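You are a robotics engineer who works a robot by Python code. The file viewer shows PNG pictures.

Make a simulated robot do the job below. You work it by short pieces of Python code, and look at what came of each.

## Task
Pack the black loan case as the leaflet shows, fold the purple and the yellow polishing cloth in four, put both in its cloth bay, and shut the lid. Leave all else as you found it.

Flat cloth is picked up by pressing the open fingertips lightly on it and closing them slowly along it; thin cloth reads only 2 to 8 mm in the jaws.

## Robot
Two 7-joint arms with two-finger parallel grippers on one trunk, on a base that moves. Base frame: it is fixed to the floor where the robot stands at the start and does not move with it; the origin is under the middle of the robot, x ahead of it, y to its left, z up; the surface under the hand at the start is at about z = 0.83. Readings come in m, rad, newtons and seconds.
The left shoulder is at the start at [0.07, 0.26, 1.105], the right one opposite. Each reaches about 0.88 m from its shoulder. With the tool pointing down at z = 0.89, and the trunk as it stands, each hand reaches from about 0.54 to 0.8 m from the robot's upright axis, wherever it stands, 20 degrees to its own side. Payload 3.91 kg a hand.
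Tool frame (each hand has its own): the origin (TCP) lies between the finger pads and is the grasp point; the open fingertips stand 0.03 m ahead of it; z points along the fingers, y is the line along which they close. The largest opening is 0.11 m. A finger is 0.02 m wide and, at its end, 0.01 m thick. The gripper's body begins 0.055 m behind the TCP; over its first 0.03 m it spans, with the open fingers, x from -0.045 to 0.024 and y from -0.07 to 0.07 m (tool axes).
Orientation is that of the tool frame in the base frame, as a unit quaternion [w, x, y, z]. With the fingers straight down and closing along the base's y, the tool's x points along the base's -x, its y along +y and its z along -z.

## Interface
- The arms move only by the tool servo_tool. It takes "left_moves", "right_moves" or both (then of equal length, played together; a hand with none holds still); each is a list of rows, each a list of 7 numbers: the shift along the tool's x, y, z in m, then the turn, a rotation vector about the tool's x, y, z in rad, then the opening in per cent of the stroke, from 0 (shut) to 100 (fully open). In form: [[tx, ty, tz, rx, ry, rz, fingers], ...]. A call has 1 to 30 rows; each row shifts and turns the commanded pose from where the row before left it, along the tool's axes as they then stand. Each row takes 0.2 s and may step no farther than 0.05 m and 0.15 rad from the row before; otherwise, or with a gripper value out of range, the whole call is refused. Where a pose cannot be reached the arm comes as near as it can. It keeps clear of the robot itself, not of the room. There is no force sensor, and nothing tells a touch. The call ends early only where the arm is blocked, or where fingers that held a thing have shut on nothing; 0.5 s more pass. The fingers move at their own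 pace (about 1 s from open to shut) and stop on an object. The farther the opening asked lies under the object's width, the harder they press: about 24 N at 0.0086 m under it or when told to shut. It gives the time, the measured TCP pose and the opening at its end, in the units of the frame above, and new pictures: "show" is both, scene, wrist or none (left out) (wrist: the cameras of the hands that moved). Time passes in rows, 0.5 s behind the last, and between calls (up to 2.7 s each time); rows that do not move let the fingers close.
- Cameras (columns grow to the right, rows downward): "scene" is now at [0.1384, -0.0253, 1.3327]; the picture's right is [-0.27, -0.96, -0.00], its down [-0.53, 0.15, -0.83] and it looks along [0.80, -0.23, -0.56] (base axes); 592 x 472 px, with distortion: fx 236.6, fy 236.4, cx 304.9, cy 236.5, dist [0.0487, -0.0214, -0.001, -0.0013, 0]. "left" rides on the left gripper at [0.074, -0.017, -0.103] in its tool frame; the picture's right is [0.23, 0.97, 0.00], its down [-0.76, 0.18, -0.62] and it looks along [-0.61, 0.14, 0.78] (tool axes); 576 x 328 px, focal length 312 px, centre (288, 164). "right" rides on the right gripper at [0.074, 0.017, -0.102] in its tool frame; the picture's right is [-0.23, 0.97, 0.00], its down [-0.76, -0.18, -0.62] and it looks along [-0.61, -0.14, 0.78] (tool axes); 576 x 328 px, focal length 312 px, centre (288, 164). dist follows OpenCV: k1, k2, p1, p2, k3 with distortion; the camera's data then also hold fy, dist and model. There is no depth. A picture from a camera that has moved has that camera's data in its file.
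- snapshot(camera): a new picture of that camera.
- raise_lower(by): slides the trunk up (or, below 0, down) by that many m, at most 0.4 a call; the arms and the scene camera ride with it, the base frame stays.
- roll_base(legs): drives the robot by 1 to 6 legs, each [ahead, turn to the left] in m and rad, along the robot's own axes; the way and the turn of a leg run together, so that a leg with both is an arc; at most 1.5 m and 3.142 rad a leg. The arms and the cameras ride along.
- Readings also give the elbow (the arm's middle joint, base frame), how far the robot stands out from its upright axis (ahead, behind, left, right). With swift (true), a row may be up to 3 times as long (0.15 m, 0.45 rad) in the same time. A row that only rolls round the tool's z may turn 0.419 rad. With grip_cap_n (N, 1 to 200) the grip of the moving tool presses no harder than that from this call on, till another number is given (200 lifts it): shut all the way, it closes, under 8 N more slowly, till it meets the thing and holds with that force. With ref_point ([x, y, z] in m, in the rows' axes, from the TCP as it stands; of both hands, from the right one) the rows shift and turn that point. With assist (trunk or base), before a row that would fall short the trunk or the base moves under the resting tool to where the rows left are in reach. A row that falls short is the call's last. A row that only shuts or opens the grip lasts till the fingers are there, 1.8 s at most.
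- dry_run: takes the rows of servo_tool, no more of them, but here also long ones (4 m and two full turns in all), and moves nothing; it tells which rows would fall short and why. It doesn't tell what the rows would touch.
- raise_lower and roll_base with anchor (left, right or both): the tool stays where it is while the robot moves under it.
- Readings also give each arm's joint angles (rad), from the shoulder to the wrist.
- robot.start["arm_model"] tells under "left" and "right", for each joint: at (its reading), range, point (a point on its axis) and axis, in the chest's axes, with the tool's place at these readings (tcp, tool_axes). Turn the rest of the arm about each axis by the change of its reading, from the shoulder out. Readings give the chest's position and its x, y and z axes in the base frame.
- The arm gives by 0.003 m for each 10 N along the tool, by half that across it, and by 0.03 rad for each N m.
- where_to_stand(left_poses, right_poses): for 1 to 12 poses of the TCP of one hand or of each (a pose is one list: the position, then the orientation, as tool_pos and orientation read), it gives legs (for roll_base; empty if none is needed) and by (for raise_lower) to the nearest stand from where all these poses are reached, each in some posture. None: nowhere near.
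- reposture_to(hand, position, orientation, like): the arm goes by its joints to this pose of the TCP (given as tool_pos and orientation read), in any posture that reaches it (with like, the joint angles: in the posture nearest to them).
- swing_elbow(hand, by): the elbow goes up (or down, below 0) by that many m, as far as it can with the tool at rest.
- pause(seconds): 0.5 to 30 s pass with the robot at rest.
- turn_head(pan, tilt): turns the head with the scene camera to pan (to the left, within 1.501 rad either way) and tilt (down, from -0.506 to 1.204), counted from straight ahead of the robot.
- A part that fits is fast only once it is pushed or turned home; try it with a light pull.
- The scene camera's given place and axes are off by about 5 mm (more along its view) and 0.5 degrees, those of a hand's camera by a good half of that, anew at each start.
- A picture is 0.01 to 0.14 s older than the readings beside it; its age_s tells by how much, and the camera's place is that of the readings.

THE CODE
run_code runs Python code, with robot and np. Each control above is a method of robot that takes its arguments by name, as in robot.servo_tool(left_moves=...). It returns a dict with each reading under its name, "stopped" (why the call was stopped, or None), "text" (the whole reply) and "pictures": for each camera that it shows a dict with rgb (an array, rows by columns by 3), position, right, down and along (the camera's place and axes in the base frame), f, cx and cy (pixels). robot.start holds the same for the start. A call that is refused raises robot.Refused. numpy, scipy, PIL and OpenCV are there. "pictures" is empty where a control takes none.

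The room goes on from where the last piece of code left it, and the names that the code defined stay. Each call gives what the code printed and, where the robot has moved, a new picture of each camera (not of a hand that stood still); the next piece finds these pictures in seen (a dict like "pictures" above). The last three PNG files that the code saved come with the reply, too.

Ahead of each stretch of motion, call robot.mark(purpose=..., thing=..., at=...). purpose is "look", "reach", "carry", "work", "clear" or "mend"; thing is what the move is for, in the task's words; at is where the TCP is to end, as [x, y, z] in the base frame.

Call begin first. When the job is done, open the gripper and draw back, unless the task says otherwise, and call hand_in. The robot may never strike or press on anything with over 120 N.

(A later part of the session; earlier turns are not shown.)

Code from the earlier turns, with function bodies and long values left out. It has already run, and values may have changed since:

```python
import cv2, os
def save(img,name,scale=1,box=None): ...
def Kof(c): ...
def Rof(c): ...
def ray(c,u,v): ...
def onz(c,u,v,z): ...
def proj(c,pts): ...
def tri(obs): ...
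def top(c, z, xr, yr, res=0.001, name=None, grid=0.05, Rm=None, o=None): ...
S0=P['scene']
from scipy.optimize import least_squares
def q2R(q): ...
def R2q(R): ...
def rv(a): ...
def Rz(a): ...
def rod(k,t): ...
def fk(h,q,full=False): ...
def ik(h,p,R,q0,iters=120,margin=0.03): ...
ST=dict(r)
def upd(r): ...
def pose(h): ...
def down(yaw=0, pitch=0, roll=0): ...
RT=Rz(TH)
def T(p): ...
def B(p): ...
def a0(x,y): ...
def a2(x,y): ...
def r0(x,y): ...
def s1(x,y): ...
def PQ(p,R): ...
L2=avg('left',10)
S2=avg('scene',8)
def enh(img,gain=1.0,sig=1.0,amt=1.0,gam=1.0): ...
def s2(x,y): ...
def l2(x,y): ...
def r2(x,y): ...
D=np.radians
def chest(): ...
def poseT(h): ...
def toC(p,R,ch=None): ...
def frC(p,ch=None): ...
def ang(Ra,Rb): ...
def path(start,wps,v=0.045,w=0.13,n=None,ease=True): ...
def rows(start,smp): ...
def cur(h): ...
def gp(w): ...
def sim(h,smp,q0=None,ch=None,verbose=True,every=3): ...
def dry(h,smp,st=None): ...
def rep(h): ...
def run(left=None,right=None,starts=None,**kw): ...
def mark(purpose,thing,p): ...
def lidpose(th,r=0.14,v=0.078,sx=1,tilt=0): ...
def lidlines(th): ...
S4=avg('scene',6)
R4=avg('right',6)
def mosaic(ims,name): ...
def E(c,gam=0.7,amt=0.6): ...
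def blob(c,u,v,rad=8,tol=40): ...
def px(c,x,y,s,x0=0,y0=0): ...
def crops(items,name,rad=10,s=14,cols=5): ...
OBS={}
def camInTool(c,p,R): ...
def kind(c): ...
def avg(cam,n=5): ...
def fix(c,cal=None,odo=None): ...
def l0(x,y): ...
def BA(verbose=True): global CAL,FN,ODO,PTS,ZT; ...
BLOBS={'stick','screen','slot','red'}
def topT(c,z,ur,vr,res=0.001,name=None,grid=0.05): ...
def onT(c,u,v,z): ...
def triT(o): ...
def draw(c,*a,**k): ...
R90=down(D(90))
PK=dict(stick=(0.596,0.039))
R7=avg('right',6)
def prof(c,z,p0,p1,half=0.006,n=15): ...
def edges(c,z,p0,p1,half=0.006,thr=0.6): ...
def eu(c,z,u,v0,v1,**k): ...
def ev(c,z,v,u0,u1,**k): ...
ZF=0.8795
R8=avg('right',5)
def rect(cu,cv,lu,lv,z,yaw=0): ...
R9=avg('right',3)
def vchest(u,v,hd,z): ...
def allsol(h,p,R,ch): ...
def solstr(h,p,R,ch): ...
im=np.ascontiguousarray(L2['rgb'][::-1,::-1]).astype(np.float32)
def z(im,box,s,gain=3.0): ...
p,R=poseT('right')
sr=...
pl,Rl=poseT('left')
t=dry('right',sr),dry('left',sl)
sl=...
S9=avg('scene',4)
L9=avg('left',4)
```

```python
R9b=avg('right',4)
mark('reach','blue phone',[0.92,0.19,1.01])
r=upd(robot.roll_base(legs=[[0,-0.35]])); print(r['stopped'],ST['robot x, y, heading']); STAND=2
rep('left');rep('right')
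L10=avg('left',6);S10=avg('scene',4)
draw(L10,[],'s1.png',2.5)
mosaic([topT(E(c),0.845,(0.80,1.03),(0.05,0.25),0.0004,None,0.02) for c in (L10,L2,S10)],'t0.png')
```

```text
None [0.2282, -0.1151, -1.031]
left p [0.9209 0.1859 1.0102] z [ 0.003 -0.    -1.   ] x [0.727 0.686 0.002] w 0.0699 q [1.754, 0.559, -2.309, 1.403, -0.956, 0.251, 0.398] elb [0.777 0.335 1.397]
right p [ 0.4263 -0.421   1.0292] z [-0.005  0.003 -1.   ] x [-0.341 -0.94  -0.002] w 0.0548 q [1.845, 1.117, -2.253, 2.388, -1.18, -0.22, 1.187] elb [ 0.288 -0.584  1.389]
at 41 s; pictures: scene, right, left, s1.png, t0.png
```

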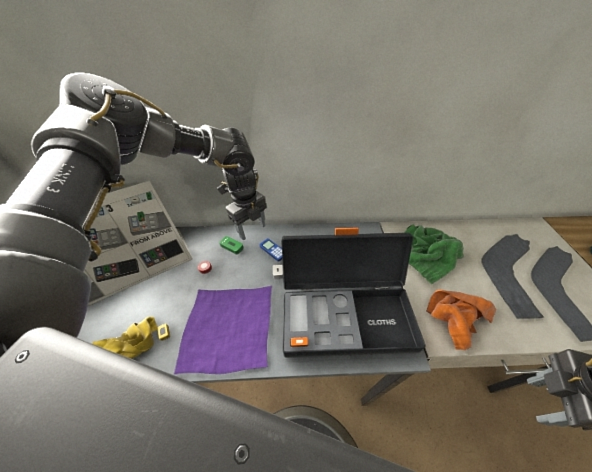

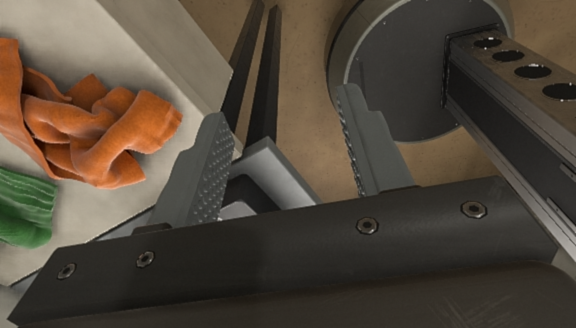

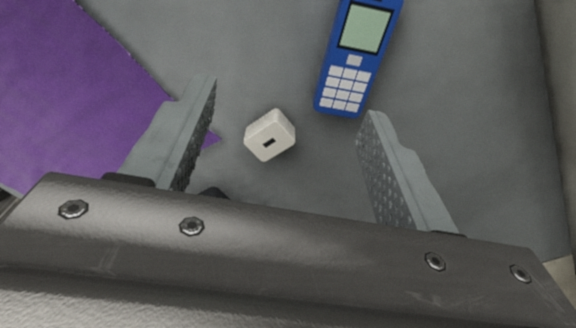

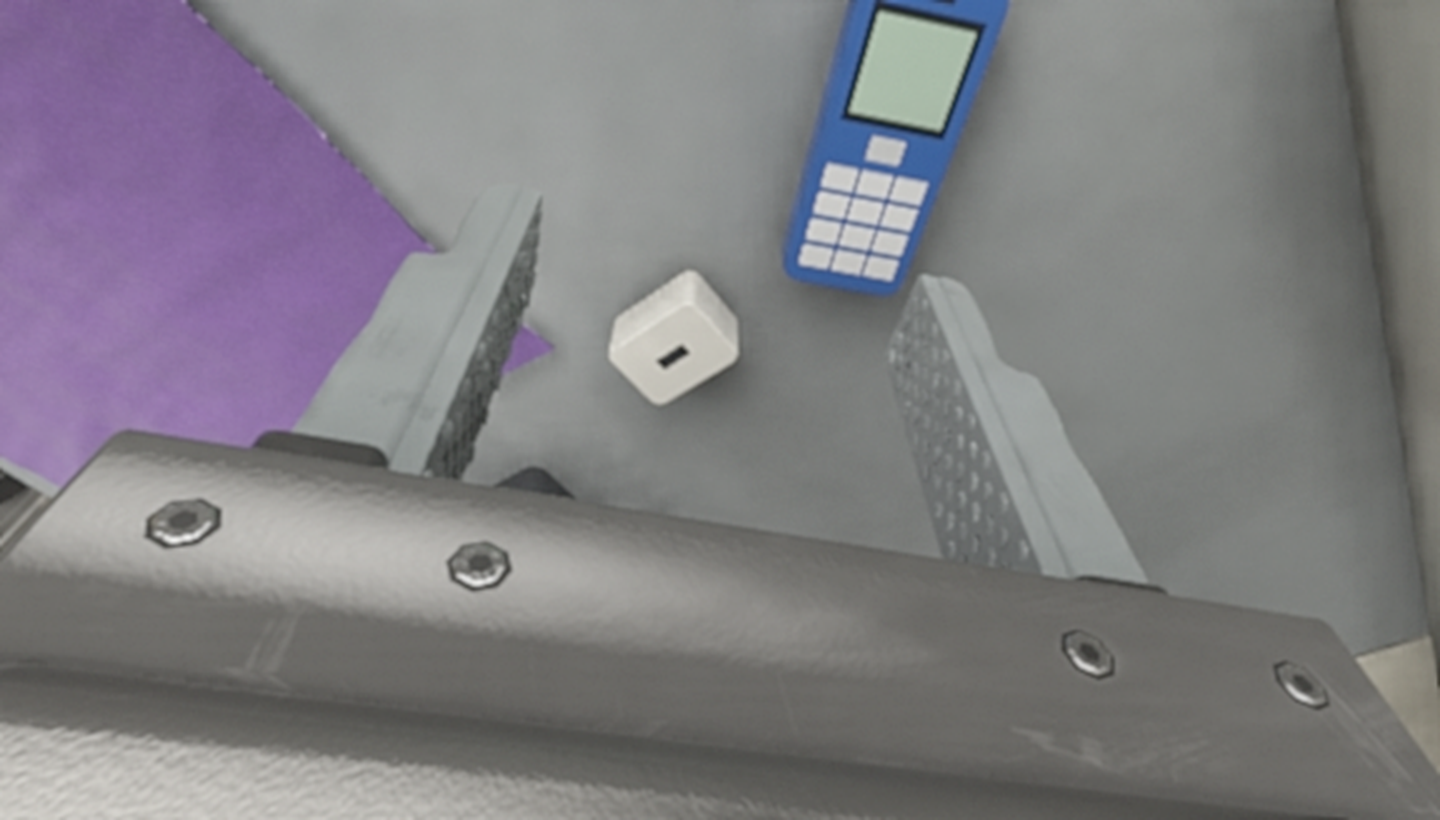

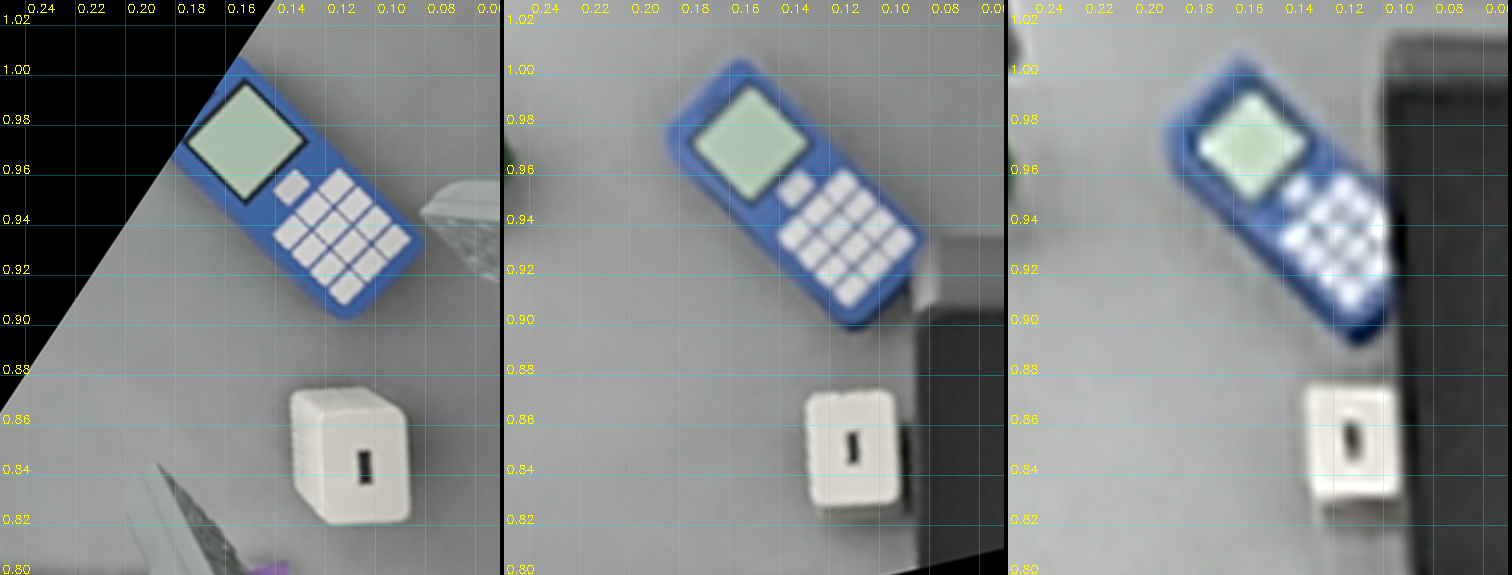

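```python
OBS['screen']+=[blob(*px(L10,913,70,2.5),32,40),blob(S10,268,244,7,50)]
OBS['slot']+=[blob(*px(L10,673,357,2.5),10,70)]
OBS['red']+=[blob(L9,350,59,18,40),blob(S10,205,266,4,40)]
OBS['pBR']+=[px(L10,555,349,2.5),(S10,271.5,286.3)]
OBS['glabel']=[blob(L9,462,118,20,22),blob(L2,576-853/4-0.5,328-40-632/4-0.5,12,22)]
OBS['ylabel']=[blob(L9,69,47,16,50),blob(*px(S2,566,738,2.5),4,45)]
OBS['slabel']=[blob(*px(S9,321,719,6,290,230),5,60),blob(S10,299,342,5,60)]
BLOBS|={'glabel','ylabel','slabel'}
crops(OBS['screen'][-2:]+OBS['slot'][-1:]+OBS['red'][-2:]+OBS['pBR'][-2:]+OBS['glabel']+OBS['ylabel']+OBS['slabel'],'s0.png',10,10,7)
BA()
from scipy.ndimage import map_coordinates, gaussian_filter
def boxpts(L,W,H,rc,rb=0.0012):
    out=[]
    for z,ins in((0,rb),(rb,0),(H-rb,0),(H,rb)):
        for k,(a,b) in enumerate(((1,1),(-1,1),(-1,-1),(1,-1))):
            for t in np.linspace(0,np.pi/2,6)+k*np.pi/2:
                out.append([a*(L/2-rc)+(rc-ins)*np.cos(t),b*(W/2-rc)+(rc-ins)*np.sin(t),z])
    return np.array(out)
def hull(c,x,z0,frame=RT,flip=False):
    u,v,yaw,L,W,H,rc=x; P=boxpts(L,W,H,min(rc,W/2,L/2))@Rz(yaw).T
    if flip: P[:,2]*=-1
    uv=proj(c,(P+[u,v,z0])@frame.T); idx=cv2.convexHull(uv.astype(np.float32),returnPoints=False)[:,0]; return uv[idx]
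def sdist(poly,pts):
    e=np.roll(poly,-1,0)-poly; ln=np.linalg.norm(e,axis=1); k=ln>1e-4; n=np.c_[e[:,1],-e[:,0]][k]/ln[k,None]; p=poly[k]
    n*=np.sign(((p-poly.mean(0))*n).sum(1))[:,None]
    return (np.einsum('ijk,jk->ij',pts[:,None]-p[None],n)).max(1)
def chroma(img,col):
    f=img.astype(float); col=np.array(col,float); col=col-col.mean(); return (f-f.mean(2,keepdims=True))@(col/np.linalg.norm(col))
def findedge(score,poly,rng,thr,excl=None):
    e=np.roll(poly,-1,0)-poly; ln=np.linalg.norm(e,axis=1); S=np.r_[0,np.cumsum(ln)]; out=[]
    for s in np.arange(0,S[-1],1.5):
        i=min(np.searchsorted(S,s,'right')-1,len(ln)-1); p=poly[i]+e[i]*(s-S[i])/ln[i]; n=np.array([e[i,1],-e[i,0]])/ln[i]; n*=np.sign(n@(p-poly.mean(0)))
        t=np.arange(-rng-1,rng+1.01,0.2); q=p+t[:,None]*n
        if q.min()<1 or q[:,0].max()>score.shape[1]-2 or q[:,1].max()>score.shape[0]-2: continue
        pr=map_coordinates(score,[q[:,1],q[:,0]],order=1); g=pr[:-10]-pr[10:]; j=g.argmax()
        if g[j]>thr and 0<j<len(g)-1:
            w=np.clip(g-0.7*g[j],0,None); w[np.abs(np.arange(len(g))-j)>7]=0; z=p+n*(w@t[5:-5])/w.sum()
            if excl is None or not excl(z): out.append(z)
    return np.array(out).reshape(-1,2)
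def fitbox(views,x0,scoref,z0=None,free=range(7),thr=8,name='s1.png',frame=RT,flip=False,prior=None,excl=None):
    z0=ZT if z0 is None else z0; x=np.array(x0,float); free=list(free); cs=[fix(c) for c in views]; sc=[gaussian_filter(scoref(c['rgb']),0.6) for c in views]
    for rng in (5,3,2,1.5):
        E_=[findedge(s,hull(c,x,z0,frame,flip),rng*(0.6 if 'dist' in c else 1),thr,excl) for c,s in zip(cs,sc)]
        def res(y):
            xx=x.copy();xx[free]=y
            return np.concatenate([sdist(hull(c,xx,z0,frame,flip),e) for c,e in zip(cs,E_) if len(e)]+[(xx-x0)/[.005,.005,.1,.004,.004,.003,.002]])
        s=least_squares(res,x[free],x_scale=1e-3,loss='soft_l1',f_scale=0.4,diff_step=None); x[free]=s.x
    ims=[]
    for c,e in zip(cs,E_):
        h=hull(c,x,z0,frame,flip); ce=(h.min(0)+h.max(0))/2; rad=(h.max(0)-h.min(0)).max()/2*1.25; k=230/rad; M=np.array([[k,0,230-k*ce[0]],[0,k,230-k*ce[1]]])
        im=cv2.warpAffine(enh(c['rgb'],1,1,0.3,0.8),M,(460,460),flags=cv2.INTER_CUBIC); cv2.polylines(im,[np.round((h*k+M[:,2])*16).astype(np.int32)],True,(255,0,255),1,cv2.LINE_AA,4)
        for q in e*k+M[:,2]: cv2.circle(im,(int(round(q[0])),int(round(q[1]))),1,(0,255,255),-1)
        ims.append(im)
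    mosaic(ims,name); print('c',x[:2].round(4),'yaw %.2f'%np.degrees(x[2]),'LWH rc',x[3:].round(4),'n',[len(e) for e in E_],'med',[round(float(np.median(np.abs(sdist(hull(c,x,z0,frame,flip),e)))),2) for c,e in zip(cs,E_) if len(e)])
    return x
blue=lambda im: chroma(im,(20,60,140))
XP=fitbox([L10,L2,R4],[0.953,0.132,D(43.5),0.11,0.045,0.014,0.005],blue,name='s1.png')
XW=fitbox([L10,L2,S4],[0.85,0.111,D(2),0.044,0.034,0.025,0.004],lambda im: im.astype(float).mean(2),name='s2.png')
```

```text
ZT 0.8318 +- 0.0014 fing [-0.0003  0.0011  0.0004] odo {0: array([ 0.0007,  0.    , -0.0011]), 2: array([-0.    , -0.0001, -0.0001]), -1: None} cost 21.479470697588308 171
scene [-1.8  0.1 -1.9] [ 0.12  0.12 -0.23]
left [-1.9  1.5  0.6] [-0.12  0.15  0.16]
right [ 3.5 -0.4 -5.5] [-0.1  -0.21  0.37]
stick [ 0.8137 -0.1958  0.8428] [[0.6, -0.3], [-0.0, 0.1], [-0.1, -0.2]]
screen [0.9738 0.152  0.8438] [[-0.1, 0.1], [0.4, 0.1], [0.1, 0.1], [-0.0, 0.1], [0.0, 0.0]]
slot [0.8479 0.1097 0.8559] [[0.2, -0.2], [0.1, -0.1], [0.2, 0.0]]
red [0.8825 0.3755 0.8494] [[0.2, 0.0], [0.2, 0.0], [0.1, -0.0], [0.1, -0.0], [0.1, 0.1]]
pFR [0.5471 0.1302 0.8347] [[-0.2, 0.2], [-0.3, -0.2], [-1.3, -0.2], [-0.9, 0.7], [-0.8, -0.7]]
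pBR [0.7976 0.13   0.8336] [[0.2, 0.1], [-0.6, 0.1], [-0.1, 0.0], [0.2, 0.4], [0.2, -0.1], [-0.1, -0.0], [-0.8, -0.3], [0.1, -1.0]]
pBL [0.7953 0.3774 0.8341] [[-0.1, 0.2], [-0.3, 0.4], [0.1, -0.7], [-0.4, -0.2]]
pFL [0.5444 0.3769 0.8333] [[-0.0, 0.2], [0.6, 0.4], [0.3, -0.3], [0.3, 0.2]]
tabL [ 0.8562 -0.0754  1.0537] [[0.2, -0.4], [0.1, -0.2], [0.0, 0.1]]
tcorner [ 1.095  -0.3243  0.8316] [[0.1, -0.2], [-0.2, 0.2], [0.2, -0.3]]
foamBR [ 0.7418 -0.1316  0.8797] [[-0.2, -0.4], [-0.4, 0.1], [-0.3, -0.2]]
round [ 0.7085 -0.0908  0.8795] [[0.4, 0.1], [0.1, 0.3], [-0.1, 0.4]]
glabel [0.9811 0.2923 0.8501] [[-0.2, -0.0], [-0.1, 0.3]]
ylabel [0.6553 0.4407 0.8475] [[-0.0, -0.0], [0.0, 0.0]]
slabel [0.5915 0.0403 0.8888] [[-0.0, 0.0], [-0.0, -0.0]]
fright None [[-0.1, -0.4], [-0.1, 0.1], [-0.3, -0.1], [0.7, 0.4], [-0.3, -0.4], [0.2, 0.1], [0.6, 0.3]]
fleft None [[-0.1, 0.0], [-0.6, -0.4], [-0.1, 1.0], [0.3, -0.3], [-0.1, -0.2], [0.7, 0.4], [-0.7, -0.1]]
c [0.955  0.1331] yaw 45.31 LWH rc [0.1107 0.0472 0.0136 0.0073] n [186, 100, 104] med [0.12, 0.41, 0.17]
c [0.848  0.1101] yaw 2.90 LWH rc [0.0448 0.035  0.0241 0.0061] n [105, 54, 21] med [0.07, 0.24, 0.19]
at 41 s; pictures: s0.png, s1.png, s2.png
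```

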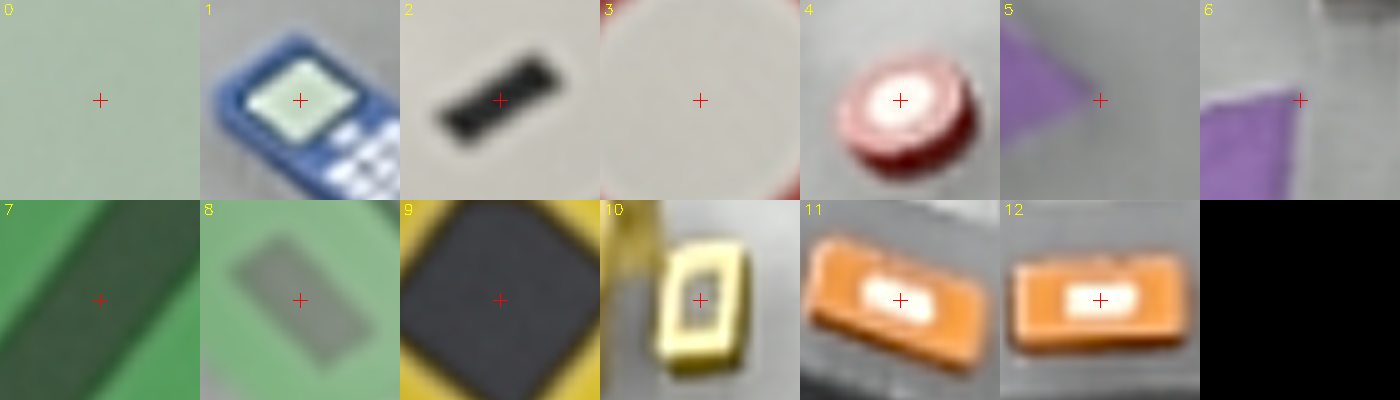

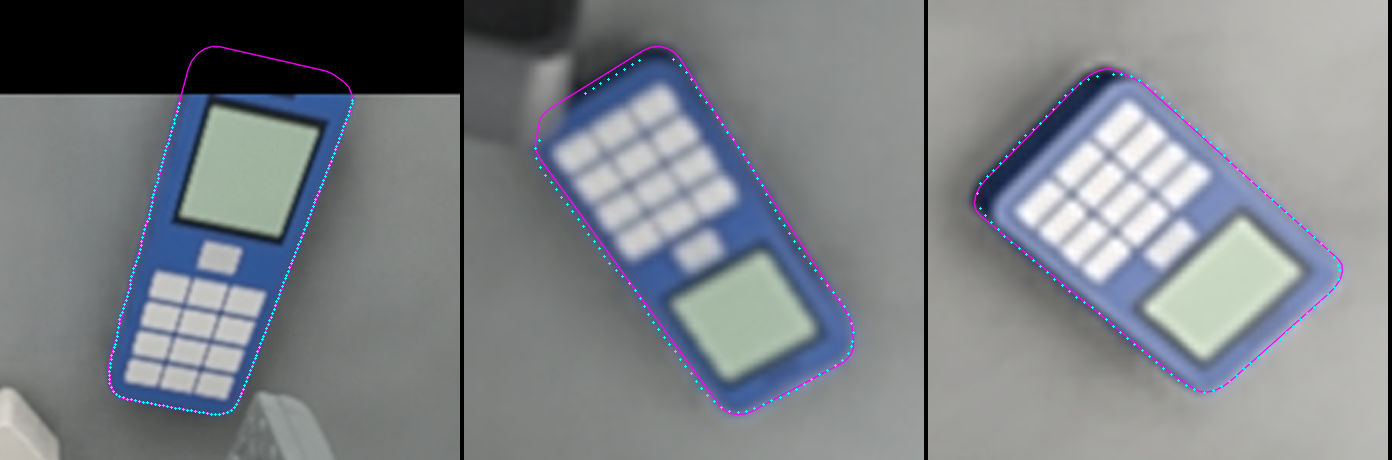

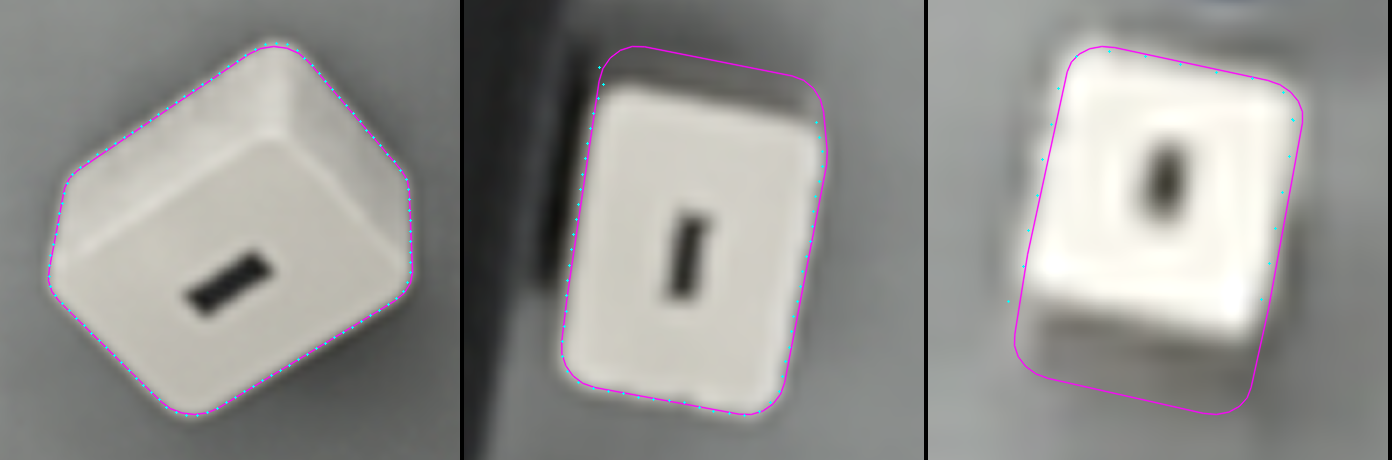

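```python
ZT=0.8305
Rph=down(XP[2]-np.pi); pg=np.array([XP[0],XP[1],0.8655])
smp=path(cur('left'),[(pg+[0,0,0.06],Rph,gp(0.066)),(pg,Rph,gp(0.062),0.025)]); smp+=[(pg,Rph,gp(0.062))]
t=dry('left',smp);print(t)
if 'every' in t:
    mark('reach','blue phone',pg)
    run(left=smp+[(pg,Rph,0)],grip_cap_n=18)
    L11=avg('left',5); draw(L11,[],'s1.png',2.5)
    X2=fitbox([L11],XP,blue,free=[0,1,2],name='s2.png')
```

```text
every row is in reach
left p [0.955  0.1338 0.865 ] z [ 0.001 -0.001 -1.   ] x [ 0.704  0.71  -0.   ] w 0.0474 q [1.342, 0.26, -2.248, 0.702, -0.885, 0.368, 0.218] elb [0.765 0.226 1.253]
   err mm [-0.   0.7 -0.5] deg 0.12
t 43.4 chest z 1.356
c [0.955  0.1327] yaw 45.02 LWH rc [0.1107 0.0472 0.0136 0.0073] n [286] med [0.45]
at 43 s; pictures: scene, left, s1.png, s2.png
```

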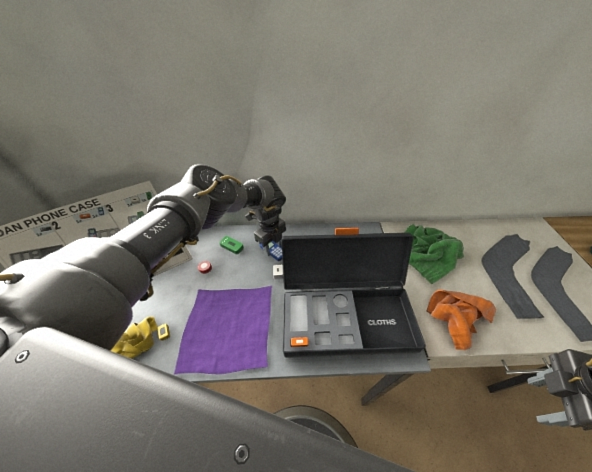

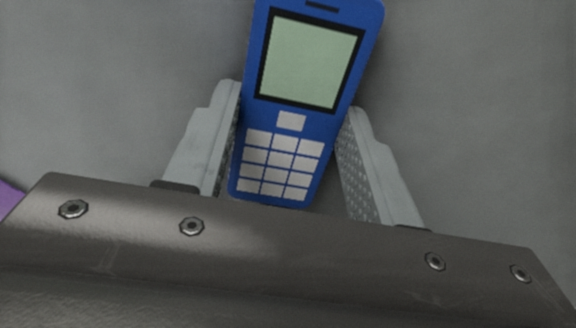

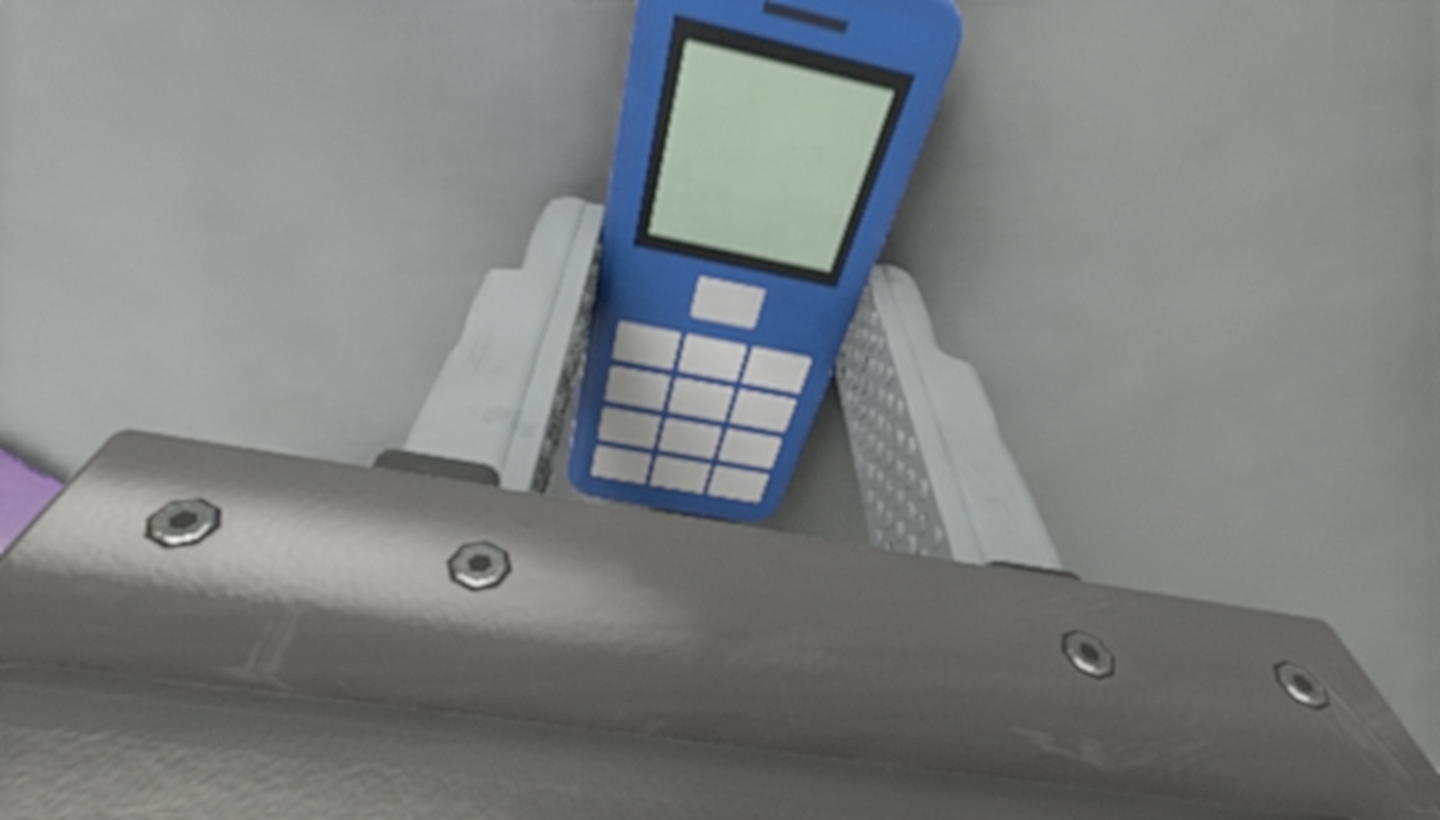

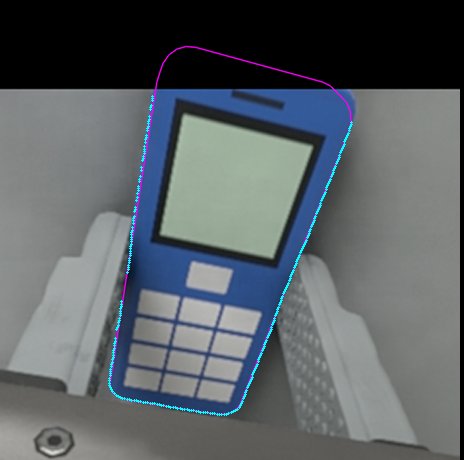

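```python
XP2=fitbox([L11,L10,R4],X2,blue,name='s2.png')
def camT(c):
    f=fix(c); return RT.T@f['position'],RT.T@Rof(f)
def inhand(c,x,z0):
    pc,Rc=camT(c); return Rc.T@(np.array([x[0],x[1],z0])-pc),Rc.T@Rz(x[2])
def objnow(c,oh):
    pc,Rc=camT(c); R=Rc@oh[1]; return pc+Rc@oh[0],R
def aim(h,c,oh,target,yaw):
    """tool pose that puts the held thing's bottom centre at target with this heading"""
    po,Ro=objnow(c,oh); p,R=poseT(h); Q=Rz(yaw)@Ro.T; return np.array(target)+Q@(p-po),Q@R
OH=inhand(L11,XP2,ZT)
PK['phone']=(0.6783,0.0408)
pa,Ra=aim('left',L11,OH,[*PK['phone'],ZF+0.012],0); print(pa,Ra[:,0],Ra[:,2])
smp=path(cur('left'),[(pg+[0,0,0.04],Rph,0,0.03),(np.array([0.90,0.20,0.96]),down(D(-148)),0),(np.array([0.75,0.195,0.965]),down(D(-170)),0),(np.array([0.685,0.15,0.965]),Ra,0),(np.array([pa[0],pa[1],0.955]),Ra,0),(pa,Ra,0,0.02)])
t=dry('left',smp);print(t,len(smp))
if 'every' in t:
    mark('carry','blue phone',pa-[0,0,0.016])
    run(left=smp)
    L12=avg('left',6)
    po,Ro=objnow(L12,OH); print(po,Ro[:,0])
    draw(L12,[rect(*PK['phone'],0.1135,0.0495,ZF),rect(po[0],po[1],XP2[3],XP2[4],po[2]+XP2[5],np.arctan2(Ro[1,0],Ro[0,0]))],'s1.png',2.5)
    mosaic([topT(E(c),ZF,(0.55,0.78),(-0.14,0.10),0.0004,None,0.02) for c in (L12,R7)],'t0.png')
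```

```text
c [0.9557 0.1335] yaw 45.21 LWH rc [0.1132 0.0479 0.0135 0.0073] n [316, 186, 104] med [0.2, 0.18, 0.26]
[0.6779 0.0415 0.926 ] [ 1.      0.0011 -0.0001] [-0.0001 -0.002  -1.    ]
every row is in reach 14
left p [0.6776 0.0405 0.9266] z [-0.005  0.002 -1.   ] x [ 1.     0.003 -0.005] w 0.0474 q [1.485, 0.262, -2.112, 1.929, -1.061, -0.26, 0.4] elb [0.775 0.22  1.309]
   err mm [-0.3 -1.   0.6] deg 0.40
t 46.7 chest z 1.3562
[0.6784 0.0406 0.8921] [ 1.      0.0028 -0.0054]
at 47 s; pictures: scene, left, s2.png, s1.png, t0.png
```

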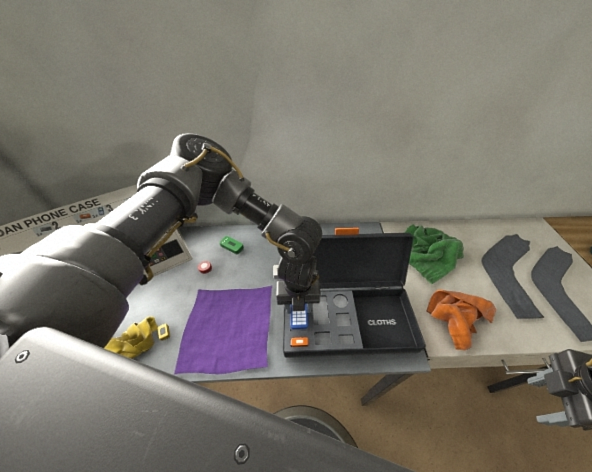

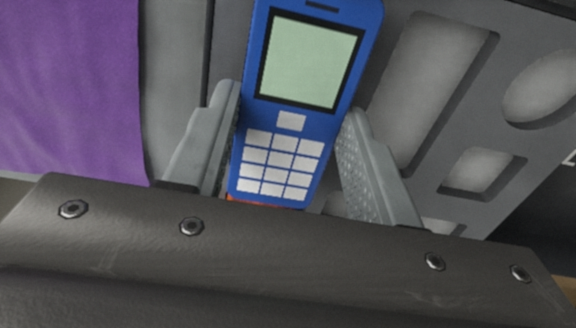

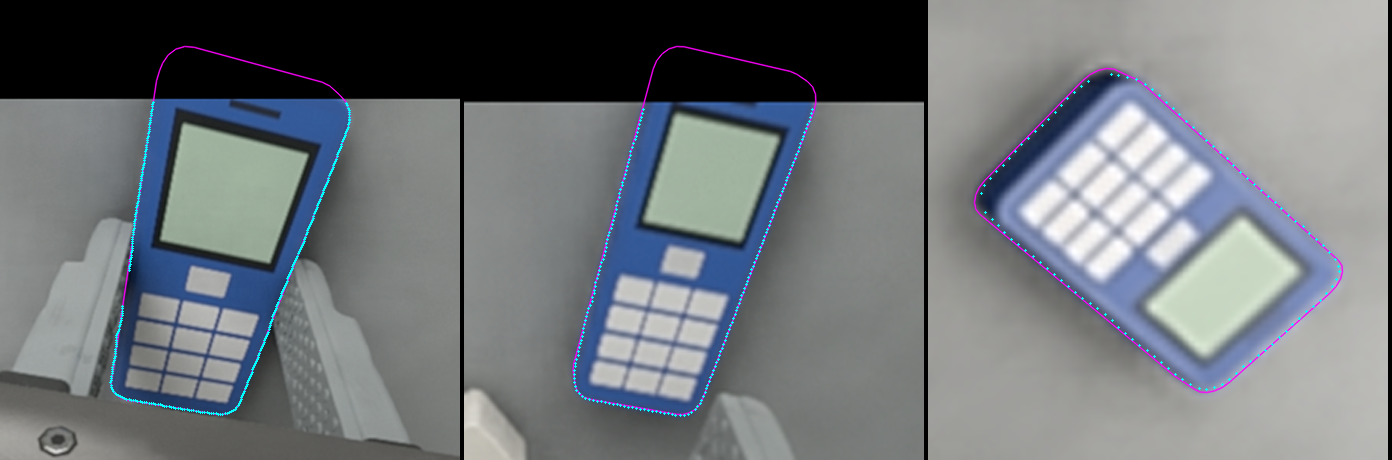

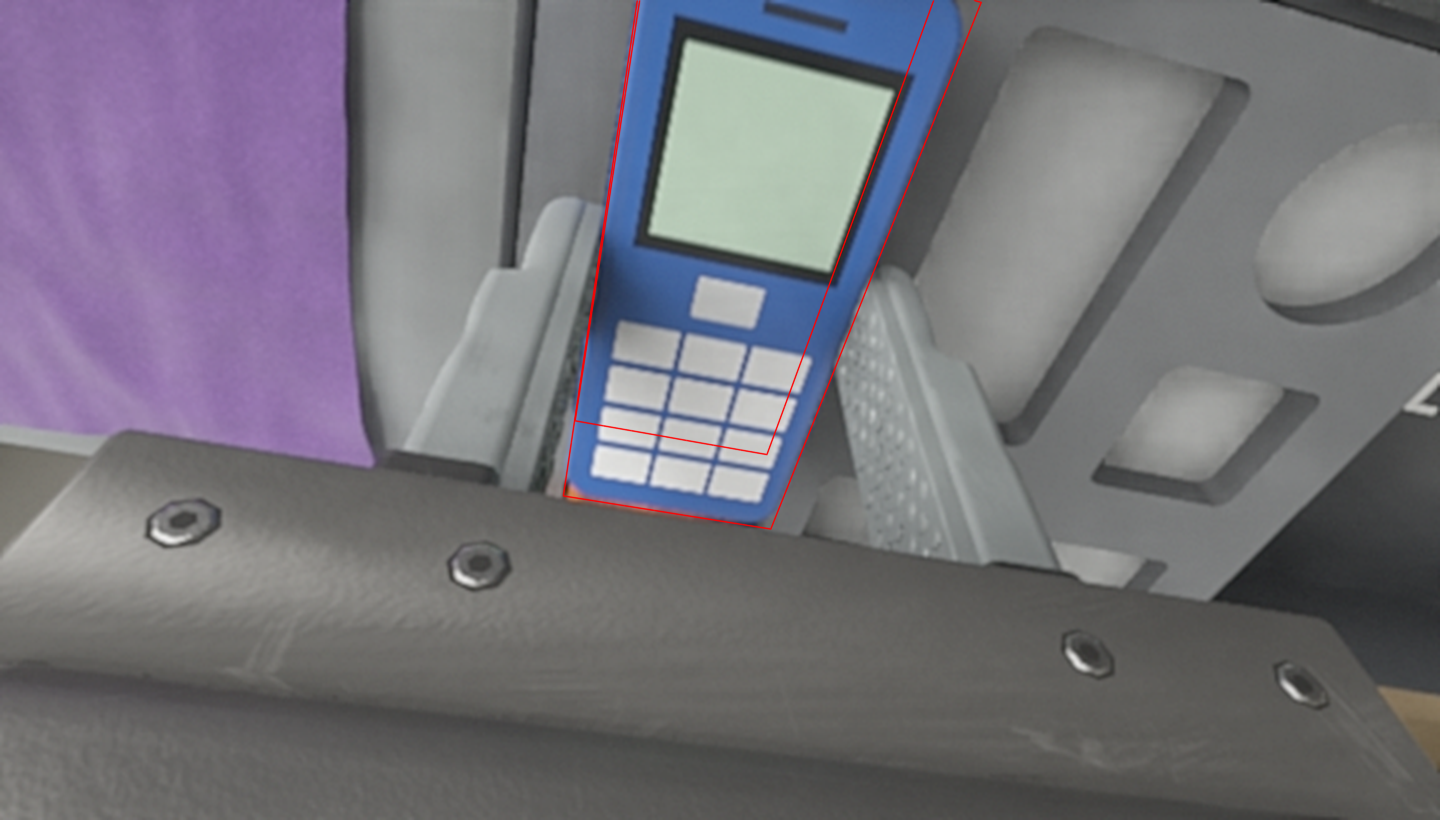

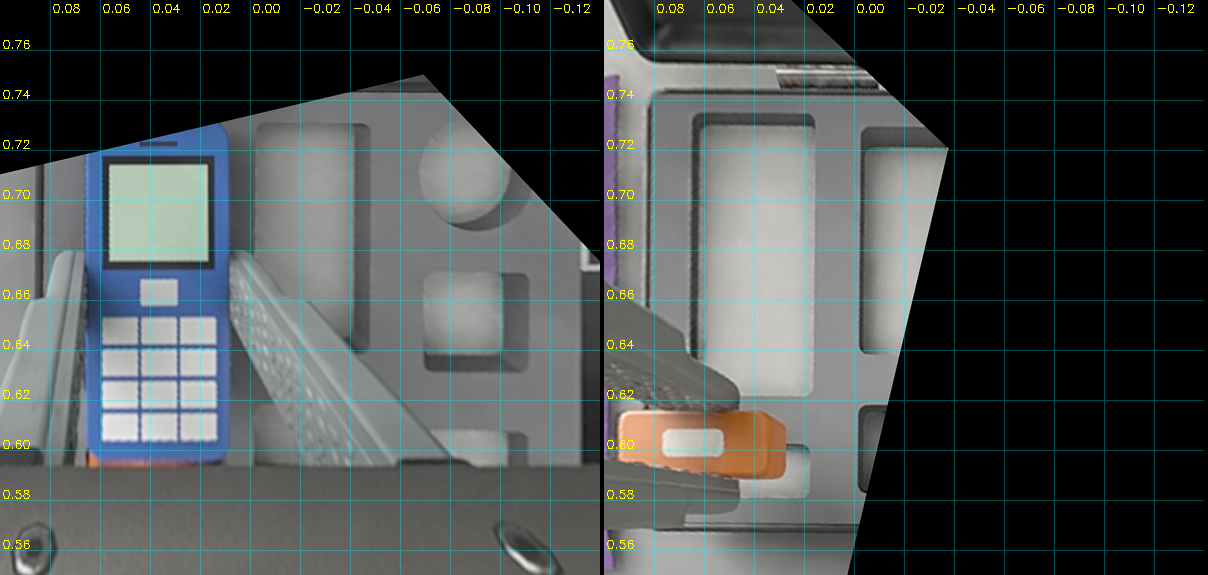

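```python
for z in (0.8785,0.8795):
  print('z',z)
  for n,c in (('R7',R7),('R8',R8),('R9',R9)):
    print(n,'phone L',ev(c,z,0.065,0.66,0.72,half=0.003),'R',ev(c,z,0.017,0.66,0.72,half=0.003),'far',eu(c,z,0.735,0.025,0.055,half=0.003),'near',eu(c,z,0.622,0.022,0.04,half=0.003))
    print('    green L',ev(c,z,-0.002,0.65,0.72,half=0.003),'far',eu(c,z,0.730,-0.02,-0.008,half=0.003),'near',eu(c,z,0.639,-0.016,-0.008,half=0.003),'case L',ev(c,z,0.081,0.68,0.71,half=0.004))
    print('    Ledge at u .63/.72',ev(c,z,0.017,0.628,0.645,half=0.003),ev(c,z,0.017,0.705,0.725,half=0.003))
  c=L12
  print('L12 green L',ev(c,z,-0.002,0.685,0.72,half=0.004,thr=0.3),'R',ev(c,z,-0.048,0.70,0.722,half=0.004,thr=0.3),ev(c,z,-0.048,0.645,0.665,half=0.004,thr=0.3),'far',eu(c,z,0.730,-0.035,-0.01,half=0.004,thr=0.3),'near',eu(c,z,0.639,-0.044,-0.042,half=0.004,thr=0.3),'case L',ev(c,z,0.081,0.685,0.71,half=0.005,thr=0.3))
  print('    pink',ev(c,z,-0.069,0.645,0.665,half=0.004,thr=0.3),ev(c,z,-0.111,0.64,0.665,half=0.004,thr=0.3),eu(c,z,0.671,-0.10,-0.075,half=0.004,thr=0.3),eu(c,z,0.631,-0.10,-0.075,half=0.004,thr=0.3))
mosaic([topT(E(L12),po[2]+XP2[5],(0.61,0.745),(0.0,0.08),0.0002,None,0.01),topT(E(L12,0.6),ZF,(0.61,0.745),(-0.12,0.01),0.0002,None,0.01)],'t0.png')
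```

```text
z 0.8785
R7 phone L [(0.0629, -4.2), (0.066, 4.5)] R [(0.0162, 3.3)] far [(0.736, 2.8)] near [(0.622, 3.7)]
    green L [(-0.0037, -2.7), (-0.0019, 6.6)] far [(0.7304, 3.4)] near [(0.6387, -0.9)] case L [(0.0822, -4.5), (0.0839, 5.9)]
    Ledge at u .63/.72 [(0.0166, 3.6)] [(0.016, 2.2)]
R8 phone L [(0.0625, -3.6), (0.066, 4.8)] R [(0.0162, 3.5)] far [(0.7358, 2.8)] near [(0.6219, 4.7)]
    green L [(-0.0039, -2.5), (-0.0019, 6.9)] far [] near [(0.6385, -1.1)] case L [(0.0822, -4.7), (0.0838, 6.7)]
    Ledge at u .63/.72 [(0.0166, 3.8)] [(0.016, 2.2)]
R9 phone L [(0.0625, -3.4), (0.0662, 4.8)] R [(0.0163, 3.5)] far [(0.736, 2.7)] near [(0.6221, 4.7)]
    green L [(-0.0039, -2.4), (-0.0017, 7.0)] far [] near [(0.6388, -0.8)] case L [(0.0823, -4.7), (0.0839, 6.9)]
    Ledge at u .63/.72 [(0.0168, 4.1)] [(0.0161, 2.2)]
L12 green L [(-0.0054, -0.3), (-0.0023, -2.2)] R [(-0.0488, -1.8)] [(-0.0485, -2.1)] far [(0.731, 1.2), (0.7292, -0.6), (0.7278, -0.6), (0.7267, -0.6)] near [(0.6414, 0.4), (0.6403, 0.3), (0.6381, -2.3)] case L [(0.0828, -5.8), (0.0841, 1.4), (0.0855, 1.8)]
    pink [(-0.0701, -1.1)] [(-0.1126, -1.5)] [(0.6707, -0.9)] [(0.6305, -2.3)]
z 0.8795
R7 phone L [(0.0625, -3.5), (0.0654, 4.6)] R [(0.0159, 3.2)] far [(0.735, 2.9)] near [(0.6217, 3.8)]
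    green L [(-0.0039, -2.6), (-0.0021, 6.5)] far [(0.7295, 3.4)] near [(0.6383, -1.1)] case L [(0.0815, -4.6), (0.0832, 6.0), (0.0847, -0.9)]
    Ledge at u .63/.72 [(0.0163, 3.6)] [(0.0156, 2.2)]
R8 phone L [(0.0623, -1.2), (0.0653, 4.8)] R [(0.0159, 3.4)] far [(0.7346, 2.9)] near [(0.6215, 4.7)]
    green L [(-0.0041, -2.5), (-0.0021, 6.9)] far [] near [(0.6381, -1.3)] case L [(0.0813, -4.7), (0.083, 6.7), (0.0845, -3.5)]
    Ledge at u .63/.72 [(0.0163, 3.9)] [(0.0156, 2.0)]
R9 phone L [(0.0623, -0.8), (0.0655, 4.8)] R [(0.016, 3.6)] far [(0.7348, 2.6)] near [(0.6217, 4.8)]
    green L [(-0.0041, -2.5), (-0.002, 7.0)] far [] near [(0.6383, -0.9)] case L [(0.0815, -4.8), (0.0831, 7.0), (0.0845, -4.9)]
    Ledge at u .63/.72 [(0.0164, 4.2)] [(0.0158, 2.1)]
L12 green L [(-0.0052, -0.4), (-0.0018, -2.2)] R [(-0.0481, -1.8)] [(-0.0478, -2.1)] far [(0.7311, 1.2), (0.7281, -0.6), (0.7271, -0.6)] near [(0.6408, 0.4), (0.6386, -2.3), (0.6363, -1.2)] case L [(0.0827, -5.8), (0.084, 1.4), (0.0856, 2.2)]
    pink [(-0.0693, -1.0)] [(-0.1115, -1.6)] [(0.6713, -0.8), (0.6676, -0.4)] [(0.6313, -2.3)]
at 47 s; pictures: t0.png
```

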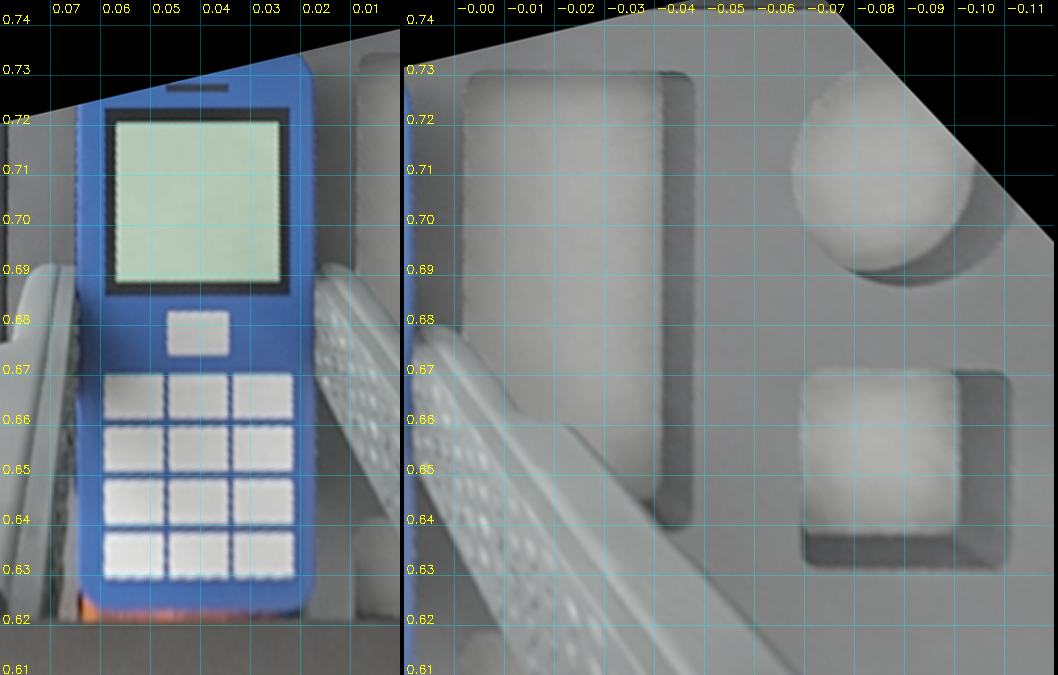

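```python
ZF=0.8787
def insert(h,du,dv,dyaw,dz,n=4):
    p,R=poseT(h); Q=Rz(dyaw)@R; d=np.array([du,dv,0])
    smp=[(p+d+[0,0,dz*f],Q,0) for f in ([0.35,0.6,0.8,1.0,1.0] if abs(dz)>0.012 else [0.25,0.6,1.0,1.0])]
    return run(**{h:smp})
insert('left',0.0,0.0002,D(-0.45),-0.0172)
L13=avg('left',4)
po,Ro=objnow(L13,OH); print(po,Ro[:,0])
draw(L13,[rect(po[0],po[1],0.112,0.048,po[2]+XP2[5],np.arctan2(Ro[1,0],Ro[0,0]))],'s1.png',2.5)
def shift(a,b,box):
    f=lambda c: cv2.cvtColor(c['rgb'][box[1]:box[3],box[0]:box[2]],cv2.COLOR_RGB2GRAY).astype(np.float32)
    w=np.eye(2,3,dtype=np.float32); cc,w=cv2.findTransformECC(f(a),f(b),w,cv2.MOTION_EUCLIDEAN); return round(cc,3),w.round(3)
print(shift(L12,L13,(255,10,330,190)))
```

```text
left p [0.6782 0.0411 0.9103] z [-0.003  0.001 -1.   ] x [ 1.    -0.004 -0.003] w 0.0474 q [1.452, 0.258, -2.124, 1.89, -1.042, -0.281, 0.36] elb [0.774 0.219 1.296]
   err mm [0.6 0.4 0.9] deg 0.17
t 47.8 chest z 1.3562
[0.679  0.0412 0.8758] [ 1.     -0.0056 -0.0044]
(0.999, array([[ 1.   ,  0.   , -0.008],
       [-0.   ,  1.   , -0.002]], dtype=float32))
at 48 s; pictures: scene, left, s1.png
```

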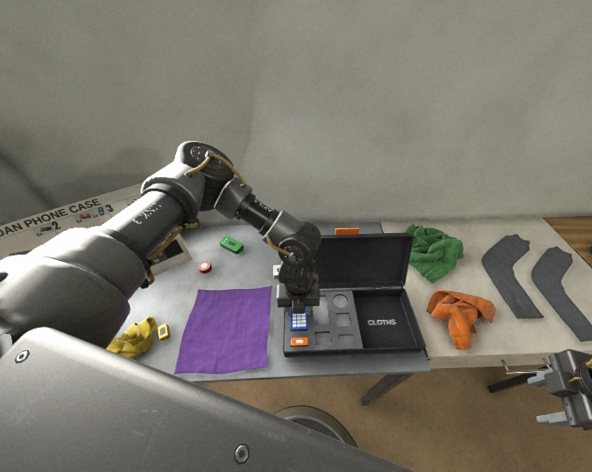

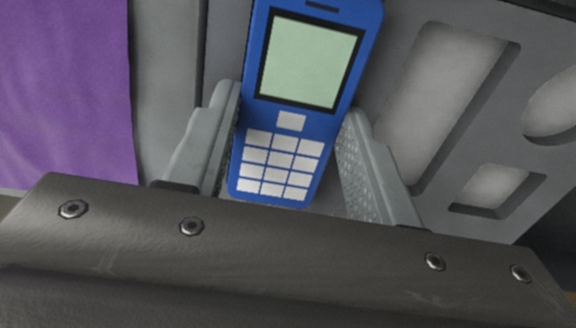

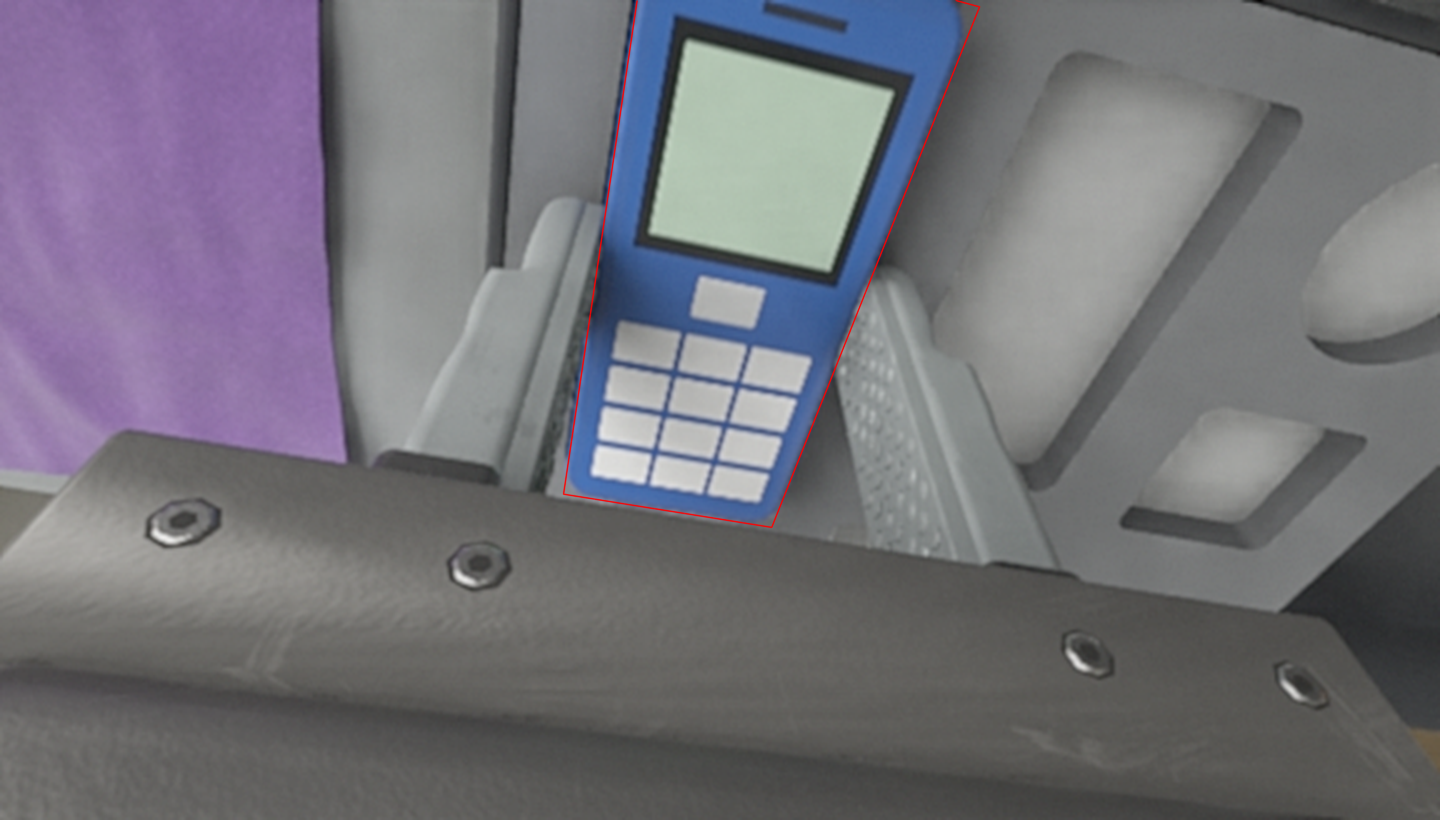

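```python
p,R=poseT('left')
Rw=down(XW[2]-np.pi/2,D(23)); tipw=np.array([XW[0],XW[1]-0.002,0.8465]); pgw=tipw-0.03*Rw[:,2]; pre=pgw-0.05*Rw[:,2]
s1_=[(p,R,gp(0.056))]*3
s2_=path((p,R,gp(0.056)),[(p+[0,0,0.045],R,gp(0.056),0.03),(np.array([0.69,0.15,0.97]),down(D(-160),D(5)),gp(0.062)),(np.array([0.80,0.18,0.96]),down(D(-100),D(20)),gp(0.062)),(pre,Rw,gp(0.062))])
t=dry('left',s2_);print(t,len(s2_)); sim('left',s2_,every=5)
if 'every' in t:
    mark('clear','blue phone',p+[0,0,0.045])
    run(left=s1_); L14=avg('left',3)
    mark('reach','white charger',pgw)
    run(left=s2_)
    L15=avg('left',5);S15=avg('scene',4)
    XW2=fitbox([L15,L10],XW,lambda im: im.astype(float).mean(2),name='s2.png')
    draw(L14,[],'s1.png',2)
    draw(S15,[],'s0.png',8,(240,220,430,370),gam=0.6)
```

```text
every row is in reach 16
0 [0.678 0.041 0.926] [ 1.48  0.26 -2.11  1.93 -1.06 -0.26  0.39] e0.000 elb [0.78 0.22 1.31]
5 [0.704 0.154 0.969] [ 1.57  0.68 -2.1   2.11 -1.03 -0.18  0.6 ] e0.000 elb [0.77 0.38 1.34]
10 [0.767 0.171 0.963] [ 1.51  0.86 -2.03  1.92 -0.88 -0.04  0.85] e0.000 elb [0.75 0.44 1.33]
15 [0.846 0.139 0.92 ] [ 1.35  0.81 -1.94  1.61 -0.68 -0.01  1.15] e0.000 elb [0.75 0.42 1.28]
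left p [0.6781 0.042  0.9102] z [-0.005  0.002 -1.   ] x [ 1.    -0.006 -0.005] w 0.0562 q [1.45, 0.26, -2.124, 1.892, -1.042, -0.281, 0.358] elb [0.774 0.221 1.296]
   err mm [-0.2  0.9 -0.1] deg 0.19
t 49.6 chest z 1.3562
left p [0.8463 0.1391 0.9199] z [ 0.022 -0.394 -0.919] x [-0.043  0.918 -0.394] w 0.0625 q [1.351, 0.808, -1.93, 1.614, -0.682, -0.014, 1.148] elb [0.747 0.423 1.283]
   err mm [-0.2 -0.3 -0.2] deg 0.33
t 53.3 chest z 1.3553
c [0.8484 0.1104] yaw 2.90 LWH rc [0.0437 0.0338 0.0267 0.0048] n [185, 106] med [0.07, 0.13]
at 53 s; pictures: scene, left, s2.png, s1.png, s0.png
```

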